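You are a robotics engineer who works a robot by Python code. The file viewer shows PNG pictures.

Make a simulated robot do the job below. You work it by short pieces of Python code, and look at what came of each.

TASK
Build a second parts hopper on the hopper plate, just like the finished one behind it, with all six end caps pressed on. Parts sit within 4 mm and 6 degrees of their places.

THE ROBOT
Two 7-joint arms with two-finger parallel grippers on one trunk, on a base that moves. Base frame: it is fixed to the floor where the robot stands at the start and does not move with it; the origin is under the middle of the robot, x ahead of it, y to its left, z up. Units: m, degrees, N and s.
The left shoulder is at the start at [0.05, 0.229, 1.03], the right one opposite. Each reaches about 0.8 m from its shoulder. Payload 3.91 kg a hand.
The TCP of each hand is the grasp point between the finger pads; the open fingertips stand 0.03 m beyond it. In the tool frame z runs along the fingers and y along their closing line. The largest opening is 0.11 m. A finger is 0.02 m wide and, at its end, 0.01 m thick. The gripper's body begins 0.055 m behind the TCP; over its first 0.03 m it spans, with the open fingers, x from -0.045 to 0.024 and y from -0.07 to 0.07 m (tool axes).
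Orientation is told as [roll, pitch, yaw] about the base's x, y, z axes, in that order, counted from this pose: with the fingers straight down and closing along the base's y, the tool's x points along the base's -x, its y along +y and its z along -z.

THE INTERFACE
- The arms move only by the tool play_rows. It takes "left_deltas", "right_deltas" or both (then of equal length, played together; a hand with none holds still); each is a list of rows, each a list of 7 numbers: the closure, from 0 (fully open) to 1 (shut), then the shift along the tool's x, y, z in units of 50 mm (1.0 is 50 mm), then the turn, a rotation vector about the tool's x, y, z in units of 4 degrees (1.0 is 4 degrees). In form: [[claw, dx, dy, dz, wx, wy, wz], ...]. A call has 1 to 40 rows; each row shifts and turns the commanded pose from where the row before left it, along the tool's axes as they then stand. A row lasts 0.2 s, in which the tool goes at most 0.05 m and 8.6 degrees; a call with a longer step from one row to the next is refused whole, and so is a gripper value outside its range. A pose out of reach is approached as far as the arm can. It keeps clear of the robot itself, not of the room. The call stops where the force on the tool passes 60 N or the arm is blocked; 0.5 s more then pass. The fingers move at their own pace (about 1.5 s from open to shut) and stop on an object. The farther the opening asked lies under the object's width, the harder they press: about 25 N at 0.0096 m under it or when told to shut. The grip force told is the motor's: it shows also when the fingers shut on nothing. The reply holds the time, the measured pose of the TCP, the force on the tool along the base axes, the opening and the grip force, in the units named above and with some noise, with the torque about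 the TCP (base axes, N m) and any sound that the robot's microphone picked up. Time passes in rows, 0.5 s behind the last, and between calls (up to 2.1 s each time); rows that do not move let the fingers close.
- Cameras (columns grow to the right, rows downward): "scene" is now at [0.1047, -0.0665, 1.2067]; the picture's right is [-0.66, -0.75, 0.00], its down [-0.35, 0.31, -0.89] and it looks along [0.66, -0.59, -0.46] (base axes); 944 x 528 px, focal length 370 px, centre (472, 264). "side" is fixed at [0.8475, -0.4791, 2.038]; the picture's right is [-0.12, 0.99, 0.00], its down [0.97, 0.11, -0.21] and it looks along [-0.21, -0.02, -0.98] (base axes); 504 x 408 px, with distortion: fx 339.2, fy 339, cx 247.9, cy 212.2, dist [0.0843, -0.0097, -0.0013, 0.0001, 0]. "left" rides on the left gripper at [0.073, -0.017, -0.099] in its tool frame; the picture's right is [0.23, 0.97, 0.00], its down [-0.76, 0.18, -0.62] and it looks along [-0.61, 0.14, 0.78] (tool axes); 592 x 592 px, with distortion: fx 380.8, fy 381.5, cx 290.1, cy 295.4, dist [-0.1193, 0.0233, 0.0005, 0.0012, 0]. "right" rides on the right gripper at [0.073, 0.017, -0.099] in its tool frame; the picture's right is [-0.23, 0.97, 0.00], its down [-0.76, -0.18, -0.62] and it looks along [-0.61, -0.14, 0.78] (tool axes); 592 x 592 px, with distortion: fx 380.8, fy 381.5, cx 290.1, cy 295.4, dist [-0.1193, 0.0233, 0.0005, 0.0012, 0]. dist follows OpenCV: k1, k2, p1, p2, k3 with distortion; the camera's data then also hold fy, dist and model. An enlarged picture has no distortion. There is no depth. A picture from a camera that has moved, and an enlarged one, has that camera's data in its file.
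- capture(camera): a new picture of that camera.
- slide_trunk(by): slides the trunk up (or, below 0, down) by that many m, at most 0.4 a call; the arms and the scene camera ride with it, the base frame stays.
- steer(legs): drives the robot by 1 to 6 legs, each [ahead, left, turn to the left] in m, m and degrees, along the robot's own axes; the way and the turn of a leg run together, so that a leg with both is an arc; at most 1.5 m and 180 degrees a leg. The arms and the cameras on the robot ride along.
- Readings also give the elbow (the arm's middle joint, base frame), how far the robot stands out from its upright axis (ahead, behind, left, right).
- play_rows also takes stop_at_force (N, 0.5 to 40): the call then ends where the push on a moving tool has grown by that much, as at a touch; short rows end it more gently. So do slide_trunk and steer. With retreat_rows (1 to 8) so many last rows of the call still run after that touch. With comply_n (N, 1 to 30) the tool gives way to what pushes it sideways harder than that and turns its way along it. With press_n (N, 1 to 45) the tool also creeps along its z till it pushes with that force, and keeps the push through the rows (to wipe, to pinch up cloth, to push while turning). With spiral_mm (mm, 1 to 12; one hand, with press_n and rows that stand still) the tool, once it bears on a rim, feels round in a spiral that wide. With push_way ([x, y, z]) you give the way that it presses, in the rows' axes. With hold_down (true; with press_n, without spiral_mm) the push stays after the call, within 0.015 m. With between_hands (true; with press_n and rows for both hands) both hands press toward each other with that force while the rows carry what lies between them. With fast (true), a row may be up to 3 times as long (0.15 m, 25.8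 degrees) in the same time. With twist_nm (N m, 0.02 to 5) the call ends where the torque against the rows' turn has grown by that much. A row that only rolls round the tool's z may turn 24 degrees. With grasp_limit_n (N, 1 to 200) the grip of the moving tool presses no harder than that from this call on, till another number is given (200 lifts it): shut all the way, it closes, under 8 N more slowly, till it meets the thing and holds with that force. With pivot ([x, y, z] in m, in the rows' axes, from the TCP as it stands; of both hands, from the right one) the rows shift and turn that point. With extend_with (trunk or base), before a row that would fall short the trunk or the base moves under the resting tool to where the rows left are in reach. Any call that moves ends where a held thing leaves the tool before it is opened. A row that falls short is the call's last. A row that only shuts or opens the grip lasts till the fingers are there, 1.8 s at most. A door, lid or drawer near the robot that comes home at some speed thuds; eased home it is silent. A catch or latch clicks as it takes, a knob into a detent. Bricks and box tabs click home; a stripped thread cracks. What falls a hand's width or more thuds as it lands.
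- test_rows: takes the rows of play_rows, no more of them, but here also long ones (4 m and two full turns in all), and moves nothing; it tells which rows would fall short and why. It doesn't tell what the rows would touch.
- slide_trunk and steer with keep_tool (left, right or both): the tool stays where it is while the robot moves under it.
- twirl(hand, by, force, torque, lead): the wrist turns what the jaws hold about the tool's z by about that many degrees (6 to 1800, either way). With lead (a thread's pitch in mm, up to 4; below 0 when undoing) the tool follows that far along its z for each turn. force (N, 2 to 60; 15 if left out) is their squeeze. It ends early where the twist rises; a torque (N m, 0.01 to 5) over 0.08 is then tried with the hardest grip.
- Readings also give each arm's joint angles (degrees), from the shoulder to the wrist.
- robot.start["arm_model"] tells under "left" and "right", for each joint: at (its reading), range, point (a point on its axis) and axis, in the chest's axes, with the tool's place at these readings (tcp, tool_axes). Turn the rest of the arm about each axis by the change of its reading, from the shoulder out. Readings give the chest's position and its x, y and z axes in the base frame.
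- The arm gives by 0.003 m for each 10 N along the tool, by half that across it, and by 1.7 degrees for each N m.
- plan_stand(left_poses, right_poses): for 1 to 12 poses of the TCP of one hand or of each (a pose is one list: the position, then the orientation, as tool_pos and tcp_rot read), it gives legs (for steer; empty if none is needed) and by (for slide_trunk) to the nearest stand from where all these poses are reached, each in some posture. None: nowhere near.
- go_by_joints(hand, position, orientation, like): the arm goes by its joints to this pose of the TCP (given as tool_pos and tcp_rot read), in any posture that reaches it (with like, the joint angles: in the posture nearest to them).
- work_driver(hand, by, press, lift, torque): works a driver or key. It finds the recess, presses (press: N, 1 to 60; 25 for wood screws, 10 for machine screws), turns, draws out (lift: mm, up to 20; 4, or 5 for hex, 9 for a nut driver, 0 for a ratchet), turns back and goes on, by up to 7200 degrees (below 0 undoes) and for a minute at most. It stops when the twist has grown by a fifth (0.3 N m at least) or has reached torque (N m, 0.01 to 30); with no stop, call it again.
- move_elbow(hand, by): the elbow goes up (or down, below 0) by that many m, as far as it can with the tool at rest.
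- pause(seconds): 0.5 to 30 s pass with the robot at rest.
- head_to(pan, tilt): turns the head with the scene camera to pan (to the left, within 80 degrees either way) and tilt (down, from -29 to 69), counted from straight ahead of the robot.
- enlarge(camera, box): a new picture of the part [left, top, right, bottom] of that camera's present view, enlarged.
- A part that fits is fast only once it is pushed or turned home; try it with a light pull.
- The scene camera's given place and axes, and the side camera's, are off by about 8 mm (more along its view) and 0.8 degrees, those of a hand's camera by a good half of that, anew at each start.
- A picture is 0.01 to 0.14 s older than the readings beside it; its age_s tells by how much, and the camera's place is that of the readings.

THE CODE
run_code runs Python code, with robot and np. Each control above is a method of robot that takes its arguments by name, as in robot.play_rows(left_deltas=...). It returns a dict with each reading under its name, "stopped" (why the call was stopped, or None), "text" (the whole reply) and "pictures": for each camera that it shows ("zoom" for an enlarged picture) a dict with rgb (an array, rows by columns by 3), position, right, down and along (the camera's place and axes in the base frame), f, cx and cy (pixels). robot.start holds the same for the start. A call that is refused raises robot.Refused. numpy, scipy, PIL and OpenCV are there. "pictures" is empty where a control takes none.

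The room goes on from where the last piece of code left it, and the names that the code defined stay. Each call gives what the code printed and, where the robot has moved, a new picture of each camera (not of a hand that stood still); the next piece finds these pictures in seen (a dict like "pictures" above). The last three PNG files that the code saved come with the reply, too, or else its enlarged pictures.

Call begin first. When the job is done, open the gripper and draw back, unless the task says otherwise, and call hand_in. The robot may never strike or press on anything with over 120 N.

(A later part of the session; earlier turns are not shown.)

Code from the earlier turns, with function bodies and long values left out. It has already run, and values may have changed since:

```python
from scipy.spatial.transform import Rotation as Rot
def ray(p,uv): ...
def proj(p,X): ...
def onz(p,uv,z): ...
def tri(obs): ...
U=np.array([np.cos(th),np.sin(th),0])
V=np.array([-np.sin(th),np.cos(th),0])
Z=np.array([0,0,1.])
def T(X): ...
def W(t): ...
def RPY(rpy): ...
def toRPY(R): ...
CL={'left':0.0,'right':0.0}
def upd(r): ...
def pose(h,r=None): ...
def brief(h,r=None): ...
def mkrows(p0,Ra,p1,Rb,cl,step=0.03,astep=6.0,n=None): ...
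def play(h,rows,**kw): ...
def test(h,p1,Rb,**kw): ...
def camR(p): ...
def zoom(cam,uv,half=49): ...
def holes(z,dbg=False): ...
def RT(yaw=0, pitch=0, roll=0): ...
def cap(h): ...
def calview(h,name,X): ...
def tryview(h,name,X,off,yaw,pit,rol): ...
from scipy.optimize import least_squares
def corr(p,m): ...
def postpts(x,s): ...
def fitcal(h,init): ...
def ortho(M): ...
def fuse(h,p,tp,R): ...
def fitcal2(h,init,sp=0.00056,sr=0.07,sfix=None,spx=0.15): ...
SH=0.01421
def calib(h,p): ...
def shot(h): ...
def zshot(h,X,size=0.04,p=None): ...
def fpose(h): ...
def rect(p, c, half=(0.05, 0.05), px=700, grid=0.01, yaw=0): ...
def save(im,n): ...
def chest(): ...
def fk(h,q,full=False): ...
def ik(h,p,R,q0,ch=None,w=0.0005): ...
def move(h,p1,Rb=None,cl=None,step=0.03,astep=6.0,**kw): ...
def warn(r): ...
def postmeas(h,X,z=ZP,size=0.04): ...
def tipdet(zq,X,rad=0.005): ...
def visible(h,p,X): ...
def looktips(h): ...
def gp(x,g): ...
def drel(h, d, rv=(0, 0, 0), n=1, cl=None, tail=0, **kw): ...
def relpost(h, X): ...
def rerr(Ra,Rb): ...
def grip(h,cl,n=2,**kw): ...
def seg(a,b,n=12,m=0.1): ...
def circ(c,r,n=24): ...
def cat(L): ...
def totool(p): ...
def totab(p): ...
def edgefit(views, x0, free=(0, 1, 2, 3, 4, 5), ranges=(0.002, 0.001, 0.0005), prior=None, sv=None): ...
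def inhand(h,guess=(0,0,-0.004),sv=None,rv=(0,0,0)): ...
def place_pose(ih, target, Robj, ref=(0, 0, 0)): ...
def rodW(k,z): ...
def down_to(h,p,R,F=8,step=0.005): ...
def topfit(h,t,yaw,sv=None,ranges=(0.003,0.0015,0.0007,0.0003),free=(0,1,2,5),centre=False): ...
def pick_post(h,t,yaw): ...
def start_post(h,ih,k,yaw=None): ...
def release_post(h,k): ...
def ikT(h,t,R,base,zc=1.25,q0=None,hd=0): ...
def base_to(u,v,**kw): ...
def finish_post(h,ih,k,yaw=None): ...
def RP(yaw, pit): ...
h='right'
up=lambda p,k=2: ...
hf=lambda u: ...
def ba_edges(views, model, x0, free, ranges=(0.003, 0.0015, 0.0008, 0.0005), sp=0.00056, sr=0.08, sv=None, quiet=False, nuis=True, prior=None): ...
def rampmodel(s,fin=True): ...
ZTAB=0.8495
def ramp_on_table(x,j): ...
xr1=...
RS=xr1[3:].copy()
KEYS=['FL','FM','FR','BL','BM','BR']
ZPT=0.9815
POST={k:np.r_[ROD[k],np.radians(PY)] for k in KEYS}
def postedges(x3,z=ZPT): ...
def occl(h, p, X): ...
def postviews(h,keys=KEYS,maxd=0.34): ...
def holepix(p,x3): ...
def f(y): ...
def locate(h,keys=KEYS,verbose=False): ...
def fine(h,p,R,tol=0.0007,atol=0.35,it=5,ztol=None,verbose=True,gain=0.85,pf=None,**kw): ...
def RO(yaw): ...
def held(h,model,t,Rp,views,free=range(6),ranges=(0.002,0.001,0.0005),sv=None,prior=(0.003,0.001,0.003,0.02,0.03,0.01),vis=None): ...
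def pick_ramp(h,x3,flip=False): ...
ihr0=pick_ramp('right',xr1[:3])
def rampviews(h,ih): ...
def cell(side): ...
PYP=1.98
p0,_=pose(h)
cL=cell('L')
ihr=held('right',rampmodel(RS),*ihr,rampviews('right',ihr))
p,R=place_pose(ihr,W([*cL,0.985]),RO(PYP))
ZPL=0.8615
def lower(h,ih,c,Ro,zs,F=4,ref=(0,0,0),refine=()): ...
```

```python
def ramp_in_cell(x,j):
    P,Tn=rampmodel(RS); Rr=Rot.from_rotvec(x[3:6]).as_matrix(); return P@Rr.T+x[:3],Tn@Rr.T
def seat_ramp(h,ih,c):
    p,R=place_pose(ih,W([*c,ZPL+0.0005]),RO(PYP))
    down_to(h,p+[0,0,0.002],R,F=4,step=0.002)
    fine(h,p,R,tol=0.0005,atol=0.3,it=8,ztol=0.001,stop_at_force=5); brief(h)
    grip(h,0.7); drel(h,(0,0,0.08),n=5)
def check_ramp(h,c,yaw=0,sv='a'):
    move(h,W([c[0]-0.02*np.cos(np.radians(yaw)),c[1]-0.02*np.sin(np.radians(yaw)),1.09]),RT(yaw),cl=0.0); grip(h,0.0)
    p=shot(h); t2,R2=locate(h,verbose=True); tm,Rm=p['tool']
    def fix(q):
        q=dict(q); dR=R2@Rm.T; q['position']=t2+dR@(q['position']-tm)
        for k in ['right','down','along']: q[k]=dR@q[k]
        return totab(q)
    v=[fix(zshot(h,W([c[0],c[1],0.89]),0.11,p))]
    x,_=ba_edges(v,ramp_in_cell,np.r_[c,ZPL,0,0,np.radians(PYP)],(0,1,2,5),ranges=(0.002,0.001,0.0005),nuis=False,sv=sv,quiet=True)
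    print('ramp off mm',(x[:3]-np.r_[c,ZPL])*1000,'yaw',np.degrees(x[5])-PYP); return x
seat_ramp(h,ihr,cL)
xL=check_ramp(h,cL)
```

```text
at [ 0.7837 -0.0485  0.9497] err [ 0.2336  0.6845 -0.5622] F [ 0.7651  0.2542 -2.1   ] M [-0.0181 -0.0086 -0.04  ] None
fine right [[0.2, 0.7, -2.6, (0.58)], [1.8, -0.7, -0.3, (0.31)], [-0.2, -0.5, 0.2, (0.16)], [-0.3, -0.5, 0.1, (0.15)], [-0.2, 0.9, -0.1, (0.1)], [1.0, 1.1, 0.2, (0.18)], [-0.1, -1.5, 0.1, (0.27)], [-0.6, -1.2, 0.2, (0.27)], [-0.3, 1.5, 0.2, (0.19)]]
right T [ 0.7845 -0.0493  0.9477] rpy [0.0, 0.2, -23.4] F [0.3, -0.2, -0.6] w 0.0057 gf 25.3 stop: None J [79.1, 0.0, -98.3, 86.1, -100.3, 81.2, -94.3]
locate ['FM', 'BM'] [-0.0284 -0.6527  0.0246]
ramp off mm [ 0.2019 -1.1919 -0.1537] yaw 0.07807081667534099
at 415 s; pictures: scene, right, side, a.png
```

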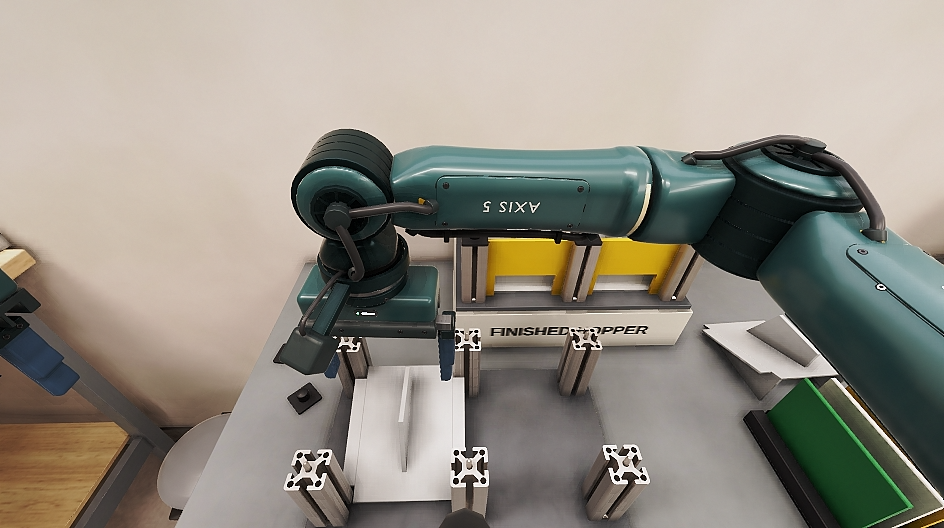

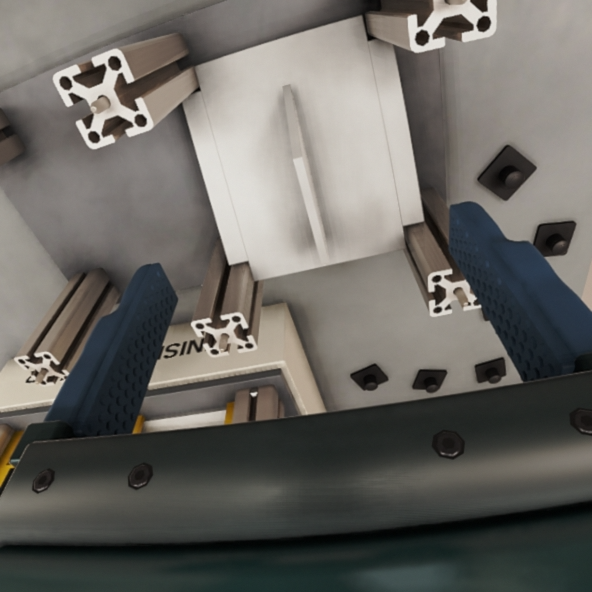

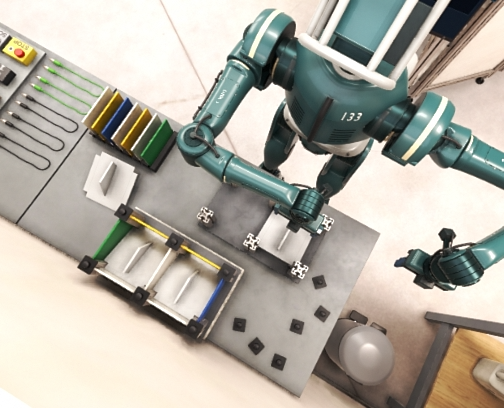

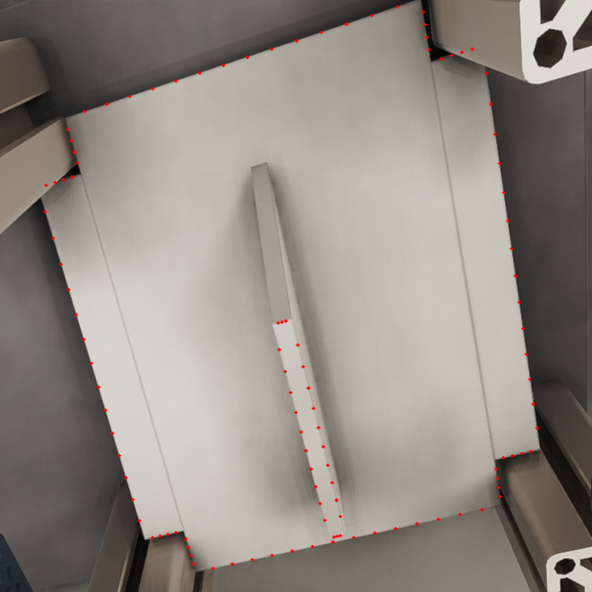

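```python
out=[]
for i,d in enumerate([(0,0,0)]+[(0,0,0.0003*(-1)**k) for k in range(8)]+[(0,0,0.003*(-1)**k) for k in range(8)]):
    if i: drel(h,d)
    t2,R2=locate(h); tm,Rm=fpose(h); out.append(np.r_[T(t2)*1000,toRPY(R2),T(tm-t2)*1000])
out=np.array(out); out[:,:6]-=out[0,:6]; print(np.round(out,2))
```

```text
[[ 0.    0.    0.    0.    0.    0.    0.02  0.65 -0.02]
 [-0.07  0.89  0.93  0.05  0.02  0.02 -0.17 -0.55 -0.28]
 [ 0.02  0.88  1.04  0.05  0.02  0.01 -0.18 -0.56 -0.28]
 [-0.02  0.96  1.08  0.05  0.    0.02 -0.16 -0.59 -0.32]
 [-0.01  0.94  1.06  0.05  0.    0.02 -0.17 -0.57 -0.3 ]
 [ 0.02  0.88  0.99  0.05  0.01  0.01 -0.18 -0.55 -0.24]
 [ 0.02  0.86  1.01  0.05  0.01  0.01 -0.16 -0.59 -0.25]
 [ 0.04 -0.08  0.99  0.04 -0.    0.01  0.13 -0.09  0.06]
 [ 0.02 -0.12  0.97  0.04  0.    0.    0.08 -0.02  0.07]
 [-0.02 -0.39  4.86  0.05  0.03 -0.    0.11 -0.15  0.31]
 [ 0.   -0.15  1.64  0.05  0.01  0.    0.18  0.2   0.14]
 [-0.02  0.84  4.42  0.06  0.03  0.    0.11  0.03  0.55]
 [-0.1   1.04  1.51  0.04 -0.01  0.01  0.27  0.6  -0.26]
 [ 0.9   0.29  3.58 -0.01  0.01  0.    0.24  0.73 -0.5 ]
 [ 1.01  0.47  1.83  0.06  0.01  0.    1.01  0.47 -0.02]
 [-0.24  0.25  4.76  0.03 -0.   -0.   -0.51 -0.08 -0.19]
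 [ 0.86  0.55  1.79  0.03  0.02  0.02  0.86  0.03  0.19]]
at 422 s; pictures: scene, side, 882_zoom.png, 887_zoom.png, 888_zoom.png
```

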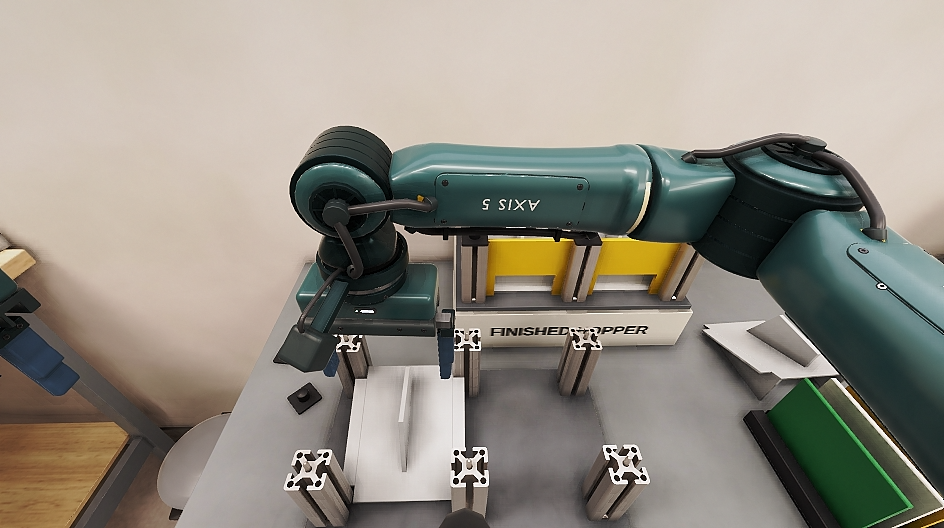

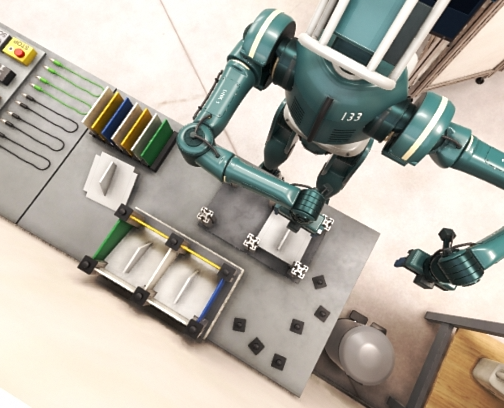

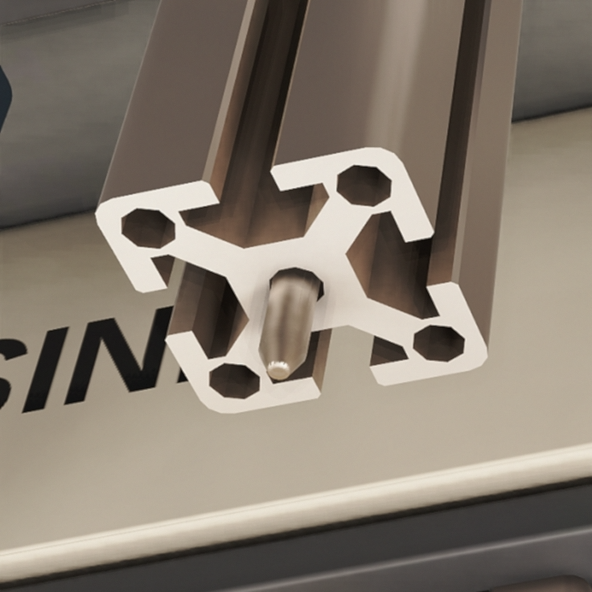

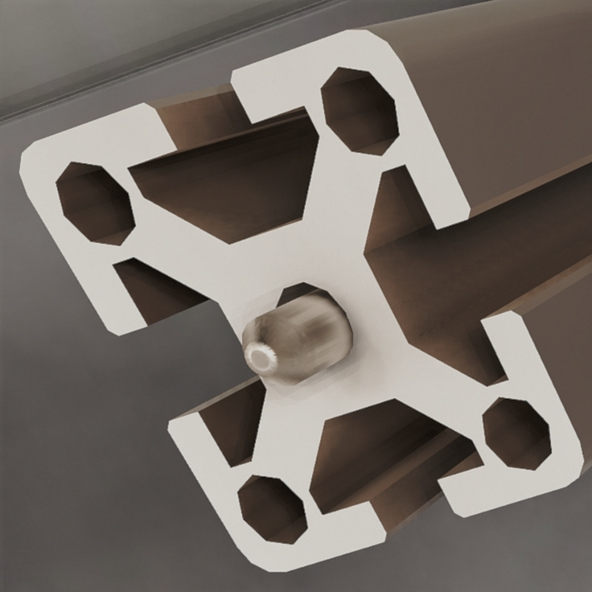

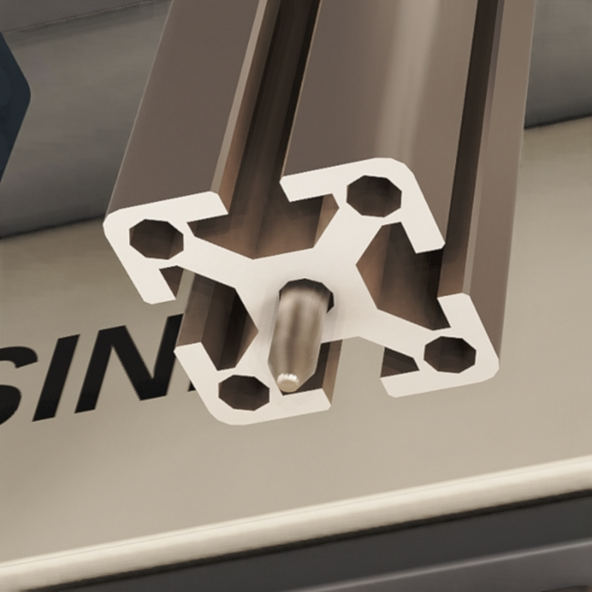

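```python
KF={}
def kf_reset(h): KF.pop(h,None)
def kf_meas(h,pf=None):
    tm,Rm=(pf or fpose)(h); var=(0.00035 if pf else 0.00058)**2; rv=0.09**2
    k=KF.get(h)
    if k is None or np.linalg.norm(k['p']-tm)>0.004 or rerr(k['R'],Rm)>1.5: KF[h]=dict(p=tm.copy(),R=Rm.copy(),P=var,Pr=rv,fresh=False)
    elif k['fresh']:
        g=k['P']/(k['P']+var); k['p']=k['p']+g*(tm-k['p']); k['P']*=1-g
        g=k['Pr']/(k['Pr']+rv); k['R']=k['R']@Rot.from_rotvec(g*Rot.from_matrix(k['R'].T@Rm).as_rotvec()).as_matrix(); k['Pr']*=1-g; k['fresh']=False
    return tm,Rm
_play=play
def play(h,rows,**kw):
    r=_play(h,rows,**kw); k=KF.get(h)
    if r['stopped'] or 'out of reach' in r['text'] or any(a in kw for a in('comply_n','press_n')): kf_reset(h)
    elif k is not None:
        dist=0;ang=0
        for row in rows:
            d=np.array(row[1:4])*0.05; w=np.radians(np.array(row[4:7])*4); k['p']=k['p']+k['R']@d; k['R']=k['R']@Rot.from_rotvec(w).as_matrix(); dist+=np.linalg.norm(d); ang+=np.degrees(np.linalg.norm(w))
        if dist+ang>0:
            k['P']+=0.0001**2+(0.01*dist)**2+(0.00003*ang)**2; k['Pr']+=0.02**2+(1.0*dist)**2+(0.005*ang)**2; k['fresh']=True
    return r
_base_to=base_to
def base_to(u,v,**kw): KF.clear(); _base_to(u,v,**kw)
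def kgo(h,p,R,step=0.02,astep=6,pf=None,**kw):
    if h not in KF: kf_meas(h,pf)
    k=KF[h]; r=play(h,mkrows(k['p'],k['R'],p,R,CL[h],step=step,astep=astep),**kw); warn(r)
    tm,Rm=kf_meas(h,pf); return r,tm,Rm
def fine(h,p,R,tol=0.0007,atol=0.35,it=5,ztol=None,verbose=True,pf=None,**kw):
    log=[]; tm,Rm=kf_meas(h,pf)
    for i in range(it+1):
        e=p-(tm if pf else (tm+KF[h]['p'])/2); a=rerr(Rm,R); log.append(np.round(T(p-tm)*1000,1).tolist()+[float(round(a,2))])
        if (np.abs(T(e)[:2]).max()<tol and abs(e[2])<(ztol or 0.0015) and a<atol) or i==it: break
        r,tm,Rm=kgo(h,p,R,pf=pf,**kw)
        if r['stopped']: break
    if verbose: print('fine',h,log)
    return tm,Rm
def down_to(h,p,R,F=8,step=0.005,pf=None):
    r,tm,Rm=kgo(h,p,R,step=step,pf=pf,stop_at_force=F)
    print('at',T(tm),'err',np.round(T(p-tm)*1000,1),round(rerr(Rm,R),2),'F',np.round(T(r[h+'_contact_force']),1),'M',np.round(T(r[h+'_wrist_torque']),2),'STOP' if r['stopped'] else '')
    return r
O=W(xL[:3]); Ro=RO(np.degrees(xL[5])); Rg=RT(np.degrees(xL[5])); pg=O+Ro@[0.015,0,0.086]
move(h,pg+[0,0,0.06],Rg,cl=0.7); grip(h,0.7); fine(h,pg+[0,0,0.045],Rg,tol=0.001)
down_to(h,pg,Rg,F=5,step=0.01); tm,Rm=fine(h,pg,Rg,tol=0.0008)
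grip(h,1.0)
ihr=held('right',rampmodel(RS),Rm.T@(O-tm),Rm.T@Ro,rampviews('right',(Rm.T@(O-tm),Rm.T@Ro)))
def seat_ramp(h,ih,c):
    p,R=place_pose(ih,W([*c,ZPL+0.0015]),RO(PYP))
    down_to(h,p+[0,0,0.002],R,F=4,step=0.002)
    fine(h,p,R,tol=0.0005,atol=0.3,it=4,ztol=0.001,stop_at_force=5)
    down_to(h,p-[0,0,0.0015],R,F=5,step=0.002)
    grip(h,0.7); drel(h,(0,0,0.08),n=5)
seat_ramp(h,ihr,cL+[0,0.0002])
xL=check_ramp(h,cL)
```

```text
fine right [[1.7, -3.4, -10.6, 0.24], [0.5, -0.5, -0.3, 0.33]]
at [ 0.7838 -0.0492  0.9472] err [0.  0.1 0.2] 0.43 F [-0.6  0.7  0.5] M [ 0.01 -0.03 -0.06] 
fine right [[0.0, 0.1, 0.2, 0.43], [0.2, 0.1, 0.0, 0.43], [-1.5, 1.7, -1.9, 0.27], [-1.0, 1.1, -2.5, 0.27], [-0.8, -0.4, -2.2, 0.25]]
held: shift mm [ 0.2882  0.25   -1.3402] turn deg [-0.0432  0.3895 -0.1145] t [15.7321  0.0975 86.9528]
at [ 0.7837 -0.0488  0.9525] err [ 0.4  1.3 -0.5] 0.22 F [ 0.4  0.8 -0.7] M [0.   0.01 0.02] 
fine right [[0.4, 1.3, -2.5, 0.22], [0.5, -0.3, -0.3, 0.23]]
at [ 0.7832 -0.047   0.9496] err [ 0.9 -0.5 -1.1] 0.24 F [-0.6 -0.6  1.6] M [ 0.08 -0.04  0.01] 
locate ['FM', 'BM'] [0.1671 0.5616 0.1179]
ramp off mm [-0.3871  0.4576 -0.0342] yaw -0.008961777593355924
at 435 s; pictures: scene, right, side, a.png
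```

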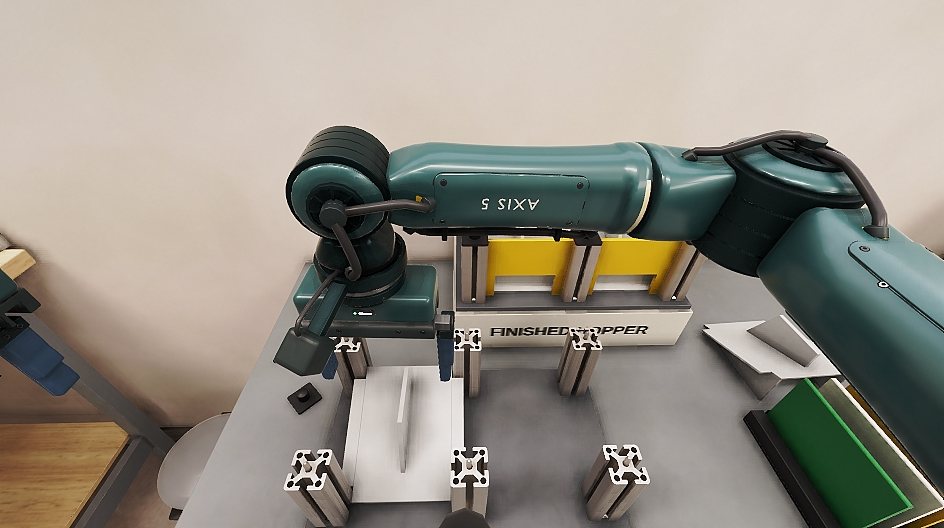

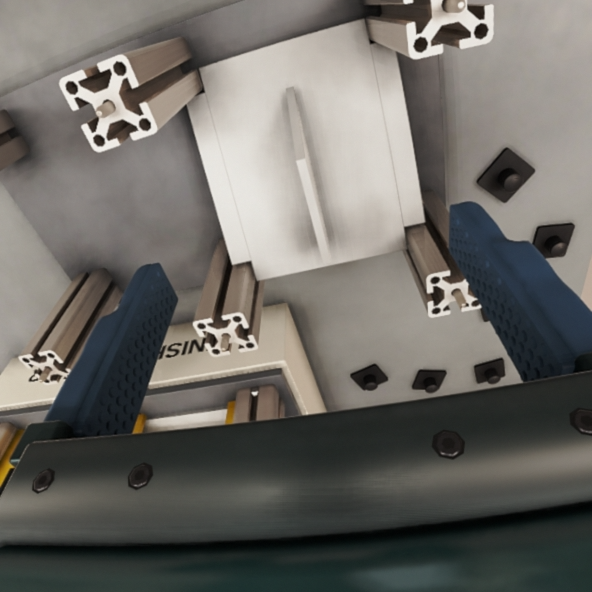

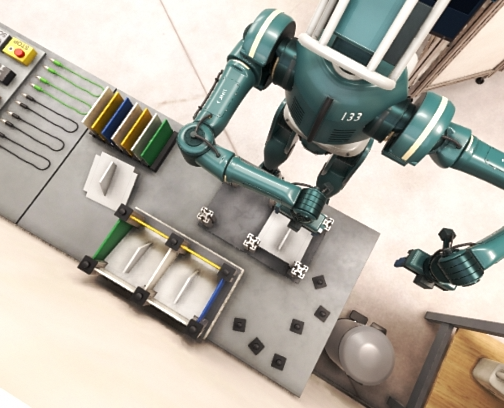

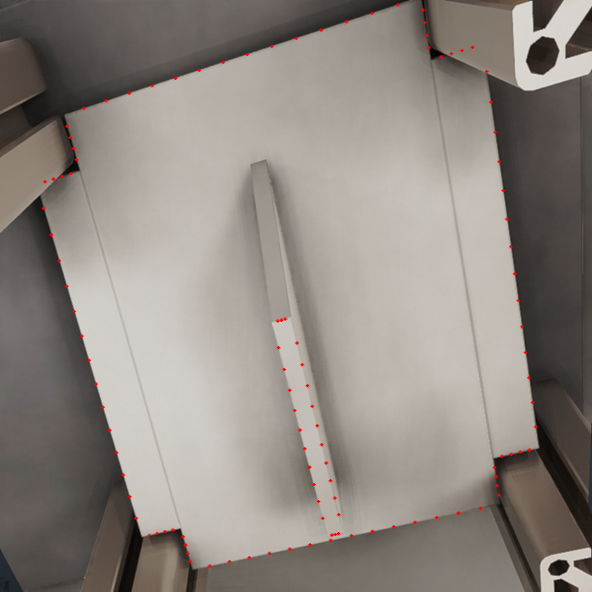

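```python
move(h,W([0.80,-0.30,1.12]),RT(0))
base_to(0.42,-0.30)
move(h,W([0.88,-0.65,1.11]),RT(0)); brief(h)
zb1=zshot(h,W([0.917,-0.655,0.885]),0.125); save(up(zb1),'a')
```

```text
base [ 0.4204 -0.294   1.2481] [0.2489, -0.4479, -25.4]
right T [ 0.8809 -0.653   1.1083] rpy [0.1, 0.3, -25.6] F [-0.4, 0.2, -0.1] w 0.1097 gf 0.0 stop: None J [88.7, 64.7, -79.3, 97.2, -89.1, 99.5, -147.3]
at 441 s; pictures: scene, right, left, side, a.png
```

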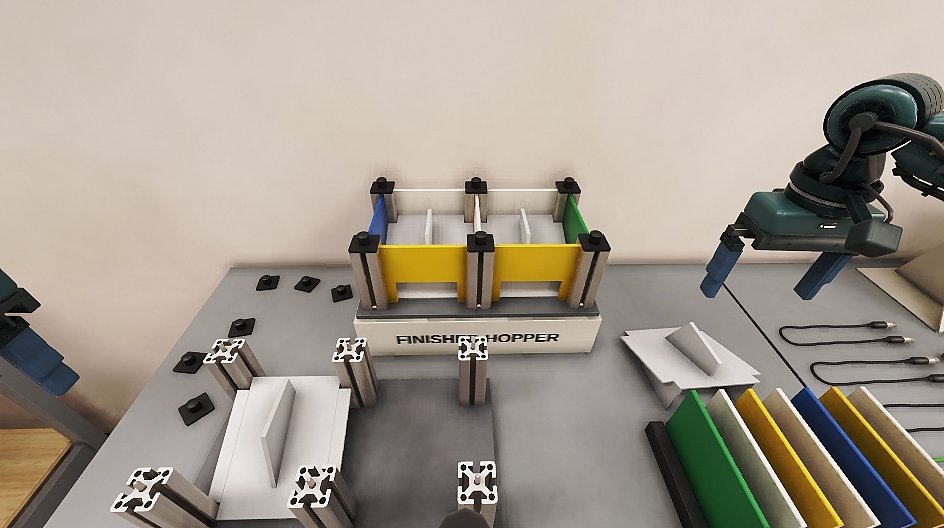

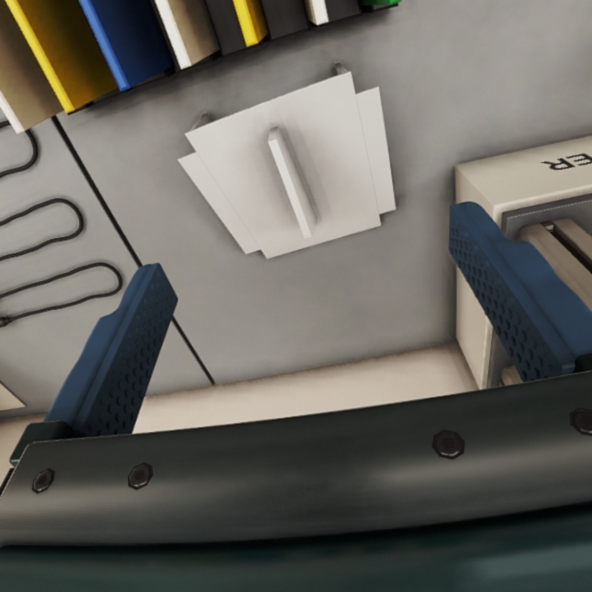

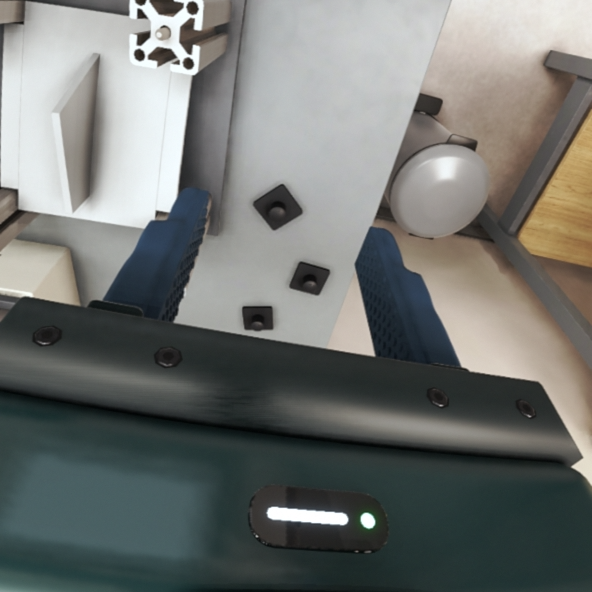

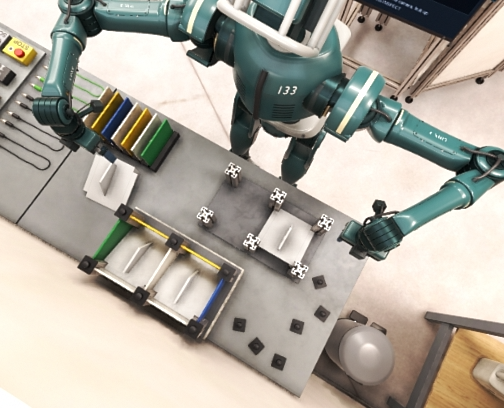

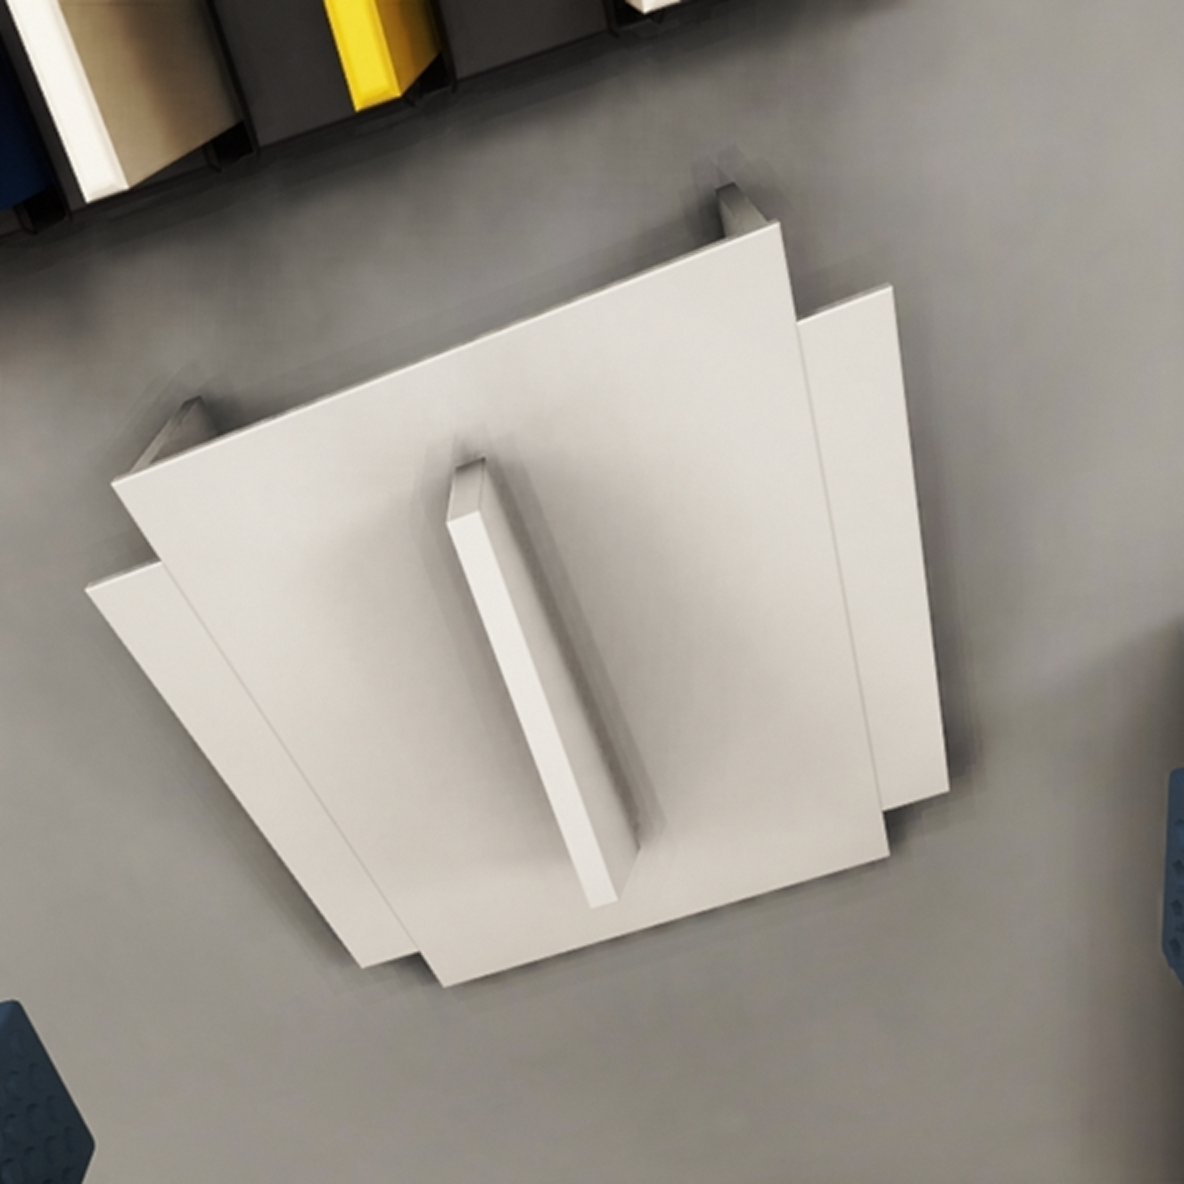

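```python
Hh=[T(onz(zb1,hf(u),0.9142)) for u in [(111,483),(779,223)]]; Ll=[T(onz(zb1,hf(u),0.8526)) for u in [(446,987),(889,855)]]
c=(sum(Hh)+sum(Ll))/4; d=sum(Hh)-sum(Ll); a=np.arctan2(d[1],d[0]); print(c,np.degrees(a))
if a>0: a-=2*np.pi
move(h,W([0.89,-0.65,1.11]),RT(-90),astep=8); move(h,W([0.90,-0.655,1.10]),RT(np.degrees(a)),astep=8); brief(h)
zb2=zshot(h,W([c[0],c[1],0.885]),0.125)
xr2,nz=ba_edges([totab(zb1),totab(zb2)],ramp_on_table,np.r_[c[:2],a,RS],range(3),sv='b')
ihr0=pick_ramp(h,xr2[:3])
ihr=held('right',rampmodel(RS),*ihr0,rampviews('right',ihr0),sv='a')
```

```text
[ 0.9327 -0.6627  0.8834] -173.80994503866876
right T [ 0.901  -0.6553  1.1012] rpy [0.1, -0.1, 160.5] F [-0.7, -0.3, 0.0] w 0.1097 gf 0.1 stop: None J [88.2, 61.9, -80.7, 92.3, -90.6, 97.8, 24.3]
x*1000 [  932.905   -662.5653 -3035.4099    80.277     63.24      63.2346    80.3369    33.8994   383.2281   -20.1364    59.8901    91.0541     2.8939] 
sd [0.4299 0.4284 1.0421] 
n [114, 87] medres 0.2
fine right [[1.7, -0.4, -50.8, 0.37], [-0.7, -1.1, 1.8, 0.3]]
fine right [[-0.6, -0.4, 0.6, 0.18]]
right T [ 0.9189 -0.6644  0.9349] rpy [0.0, 0.2, 160.5] F [0.4, 1.1, 0.0] w 0.0056 gf 25.2 stop: None J [71.0, 57.0, -85.6, 82.0, -98.8, 77.0, 19.7]
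right T [ 0.9188 -0.6631  0.9549] rpy [0.0, 0.1, 160.5] F [0.2, 0.4, -1.2] w 0.0056 gf 24.9 stop: None J [72.7, 57.9, -84.7, 83.6, -98.1, 79.6, 20.2]
held: shift mm [-0.4022 -0.3083 -1.1155] turn deg [-0.0873 -0.0423  0.0144] t [13.7846  0.0046 84.2802]
at 454 s; pictures: scene, right, side, b.png, a.png
```

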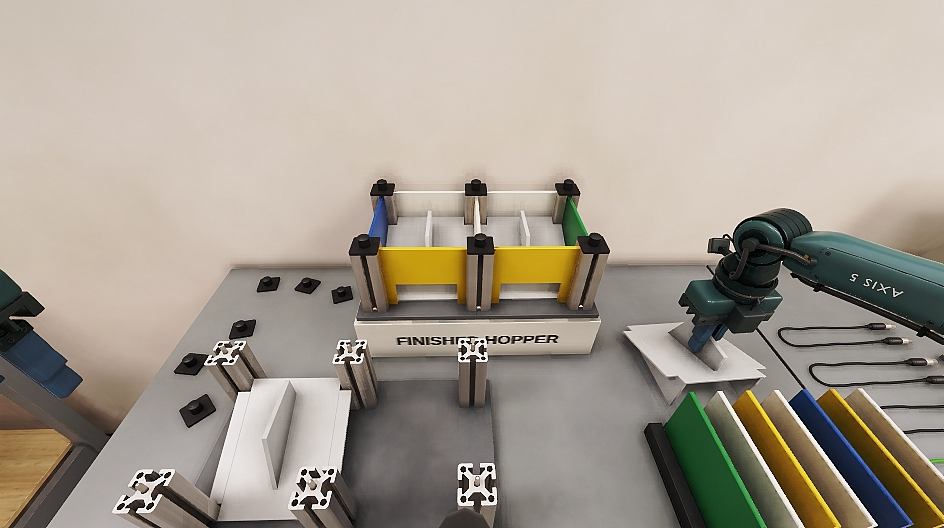

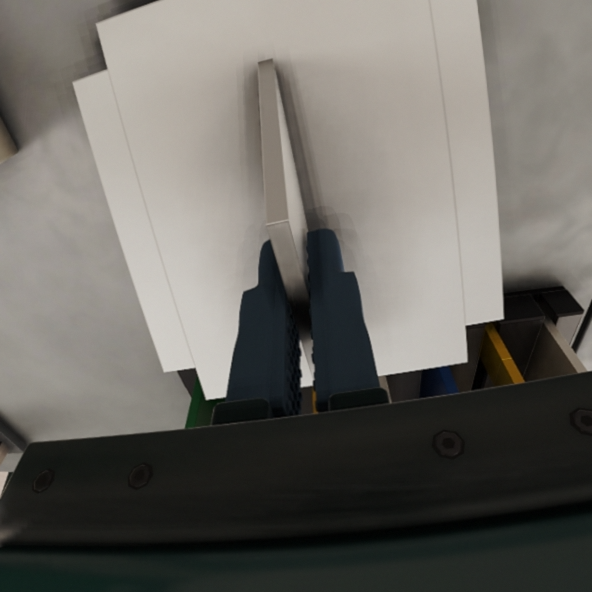

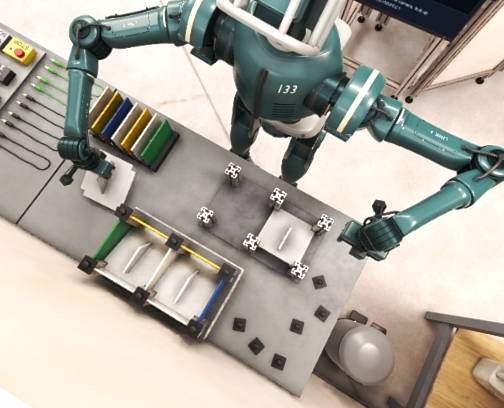

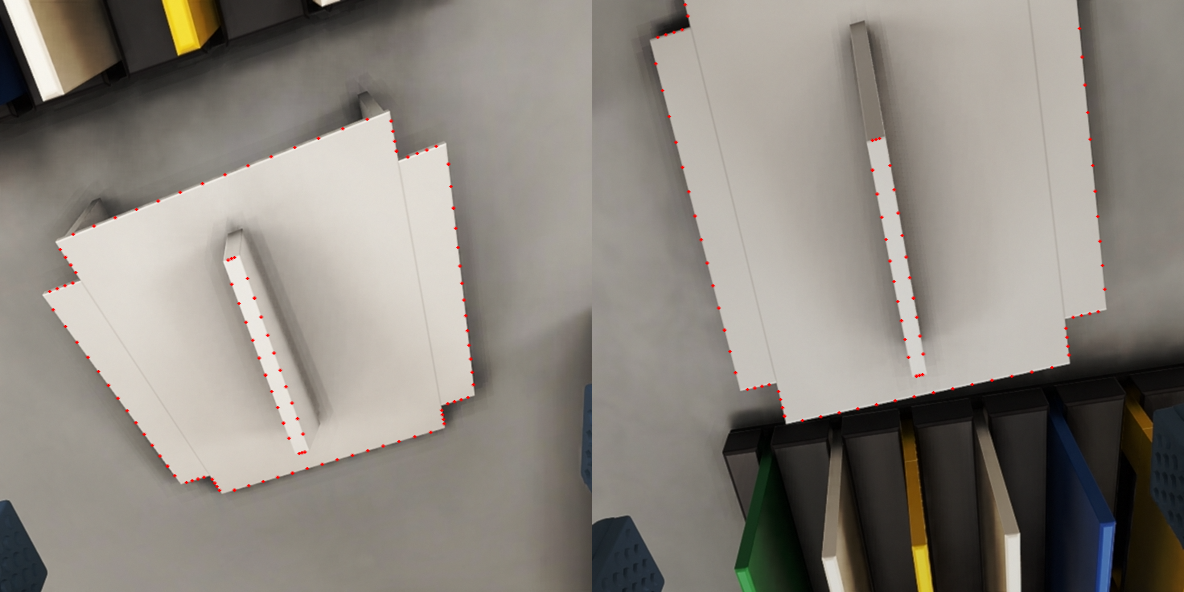

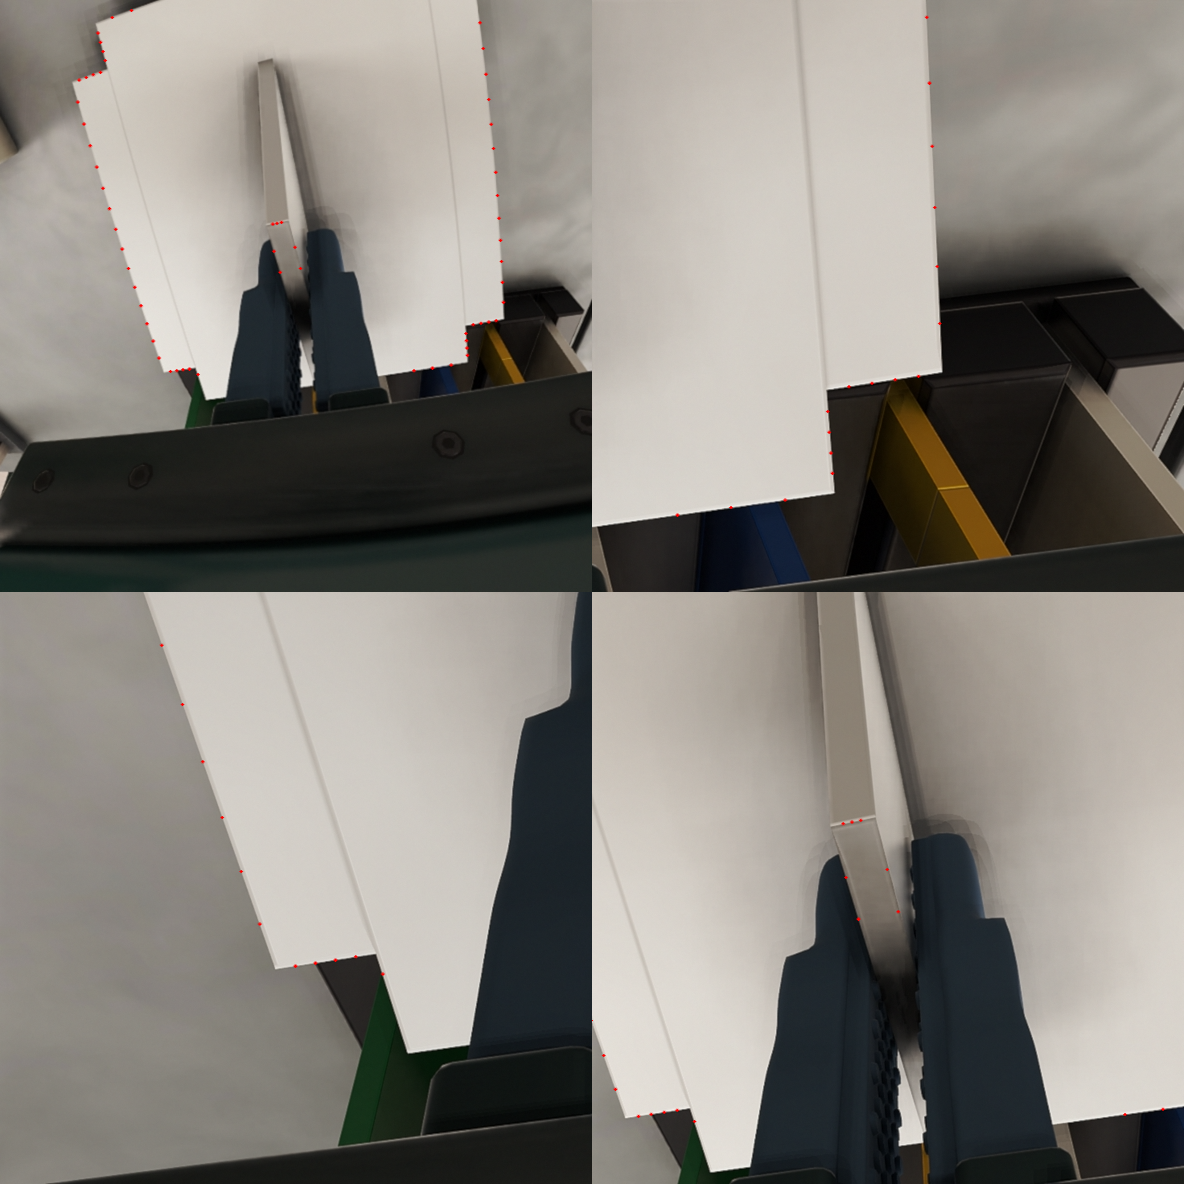

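```python
p0,_=pose(h); move(h,[p0[0],p0[1],1.11],step=0.02)
move(h,W([0.80,-0.62,1.11]),step=0.02)
move(h,W([0.80,-0.56,1.11]),RT(-88),astep=6); move(h,W([0.79,-0.50,1.11]),RT(PYP),astep=6)
cR=cell('R')
p,R=place_pose(ihr,W([*cR,1.02]),RO(PYP)); move(h,p,R,step=0.02); brief(h)
ihr=held('right',rampmodel(RS),*ihr,rampviews('right',ihr))
p,R=place_pose(ihr,W([*cR,1.01]),RO(PYP)); fine(h,p,R,tol=0.001)
p,R=place_pose(ihr,W([*cR,0.985]),RO(PYP)); down_to(h,p,R,F=4); fine(h,p,R,tol=0.0006,atol=0.35)
r=lower(h,ihr,cR,RO(PYP),[0.972,0.95,0.932,0.912,0.89,0.868])
if not r['stopped']:
    seat_ramp(h,ihr,cR); xR=check_ramp(h,cR)
```

```text
right T [ 0.7873 -0.2171  1.1028] rpy [0.0, 0.4, -23.7] F [0.4, -0.1, -1.9] w 0.0056 gf 24.3 stop: None J [90.1, 2.1, -82.6, 94.2, -89.0, 97.3, -89.5]
held: shift mm [-0.0505 -0.0181  0.1439] turn deg [-0.0184 -0.2026  0.0428] t [13.7342 -0.0135 84.4241]
fine right [[1.3, -0.6, -8.2, 0.12], [-0.4, 0.2, -0.9, 0.32]]
at [ 0.792  -0.2172  1.069 ] err [-3.2 -0.   0.4] 0.39 F [ 0.9 -0.3 -2.4] M [0.03 0.01 0.  ] 
fine right [[-3.2, -0.0, 0.4, 0.39], [-0.2, 0.5, -0.1, 0.16]]
at [ 0.7905 -0.2179  1.0573] err [-1.7  0.6 -1. ] 0.22 F [ 0.2 -1.3 -1.9] M [-0.01 -0.    0.  ] 
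at [ 0.7881 -0.2175  1.0343] err [0.7 0.2 0.1] 0.2 F [ 0.6 -0.5 -1.7] M [-0.02 -0.02  0.  ] 
at [ 0.7889 -0.2174  1.0158] err [-0.1  0.1  0.5] 0.22 F [-0.5  0.1 -2. ] M [ 0.   -0.03 -0.03] 
at [ 0.7901 -0.2176  0.9968] err [-1.4  0.3 -0.5] 0.2 F [ 0.7 -0.5 -2.1] M [ 0.01  0.   -0.02] 
at [ 0.7891 -0.2176  0.9731] err [-0.4  0.3  1.2] 0.29 F [-0.1 -0.6 -1.1] M [-0.02  0.01 -0.02] 
at [ 0.7892 -0.2187  0.9526] err [-0.5  1.4 -0.2] 0.31 F [ 0.7 -0.8 -0.3] M [-0.01 -0.   -0.02] 
at [ 0.788  -0.2174  0.9486] err [0.7 0.1 0.7] 0.31 F [ 0.3  0.  -2.1] M [-0.    0.01  0.01] 
fine right [[0.7, 0.1, -1.3, 0.31], [1.2, 0.6, -0.3, 0.18], [-0.3, 0.6, 0.1, 0.15]]
at [ 0.7889 -0.2177  0.947 ] err [-0.1  0.4 -1.2] 0.2 F [-0.6 -0.4 -1.7] M [0.01 0.   0.01] 
locate ['FR', 'BR'] [-0.0896  0.3755 -0.1643]
ramp off mm [ 0.1426 -0.2616 -0.0204] yaw -0.12910194042703327
at 486 s; pictures: scene, right, side, a.png
```

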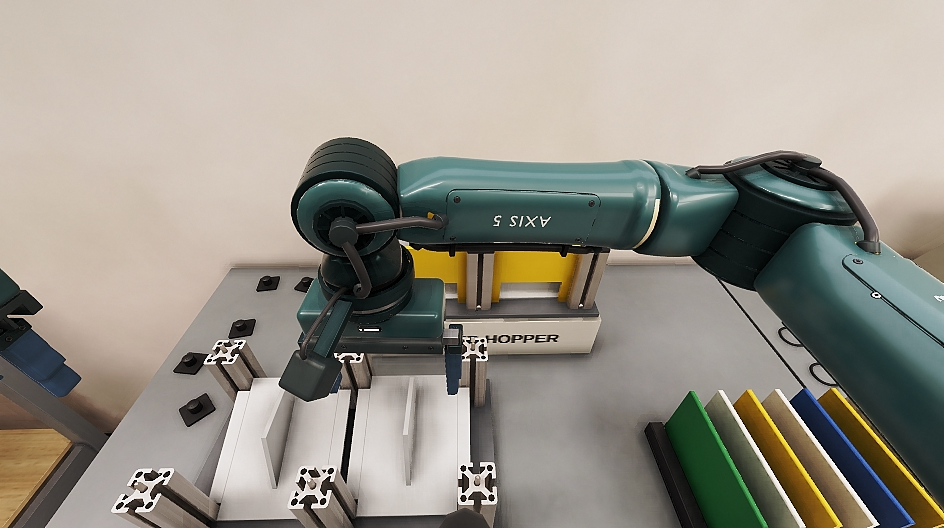

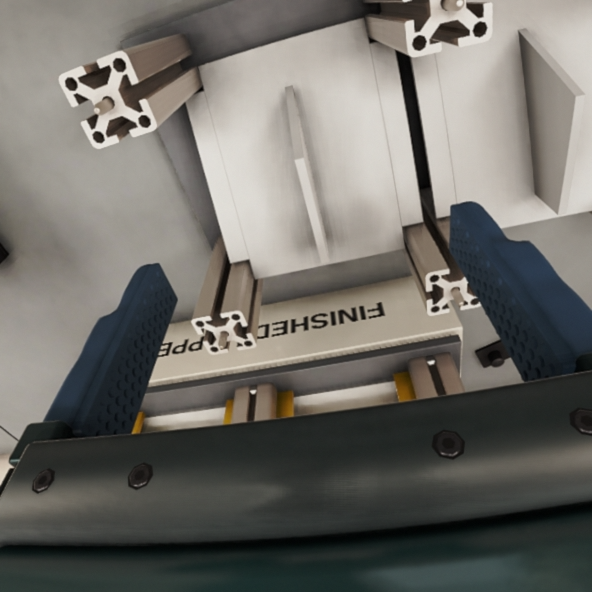

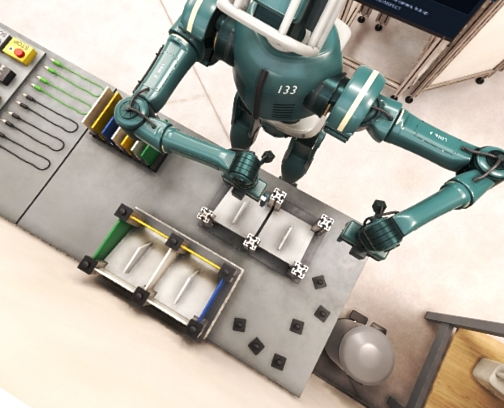

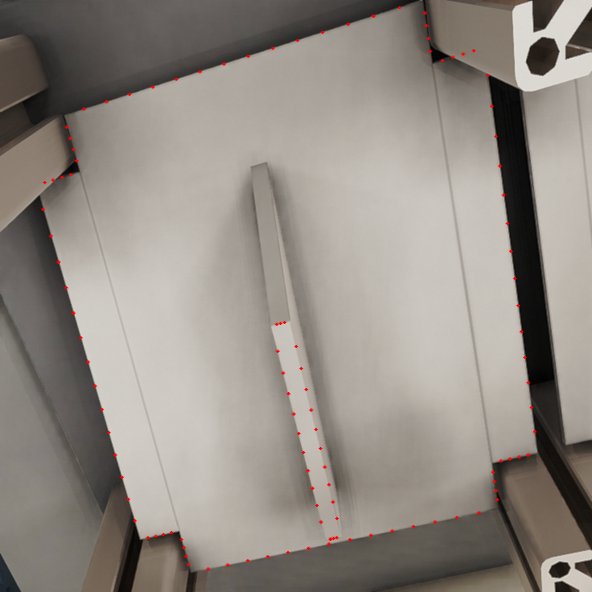

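```python
move(h,W([0.73,-0.50,1.08]),RP(-90,0),astep=8); brief(h)
zc1=zshot(h,W([0.74,-0.60,0.93]),0.11); pc1=shot(h)
move(h,W([0.70,-0.63,1.13]),RT(-20),astep=8); brief(h)
pc2=shot(h); zc2=zshot(h,W([0.74,-0.63,0.96]),0.11)
save(up(zc1),'a'); save(up(zc2),'b')
```

```text
right T [ 0.731  -0.4992  1.0815] rpy [0.3, 0.3, -115.2] F [0.0, 0.3, 0.1] w 0.11 gf 0.2 stop: None J [84.8, 60.7, -79.7, 136.7, -87.7, 95.5, -14.3]
right T [ 0.698  -0.6295  1.1313] rpy [-0.1, 0.4, -45.8] F [0.2, 0.2, 0.1] w 0.11 gf 0.0 stop: None J [86.2, 90.1, -69.5, 136.8, -77.3, 101.6, -111.6]
at 491 s; pictures: scene, right, side, a.png, b.png
```

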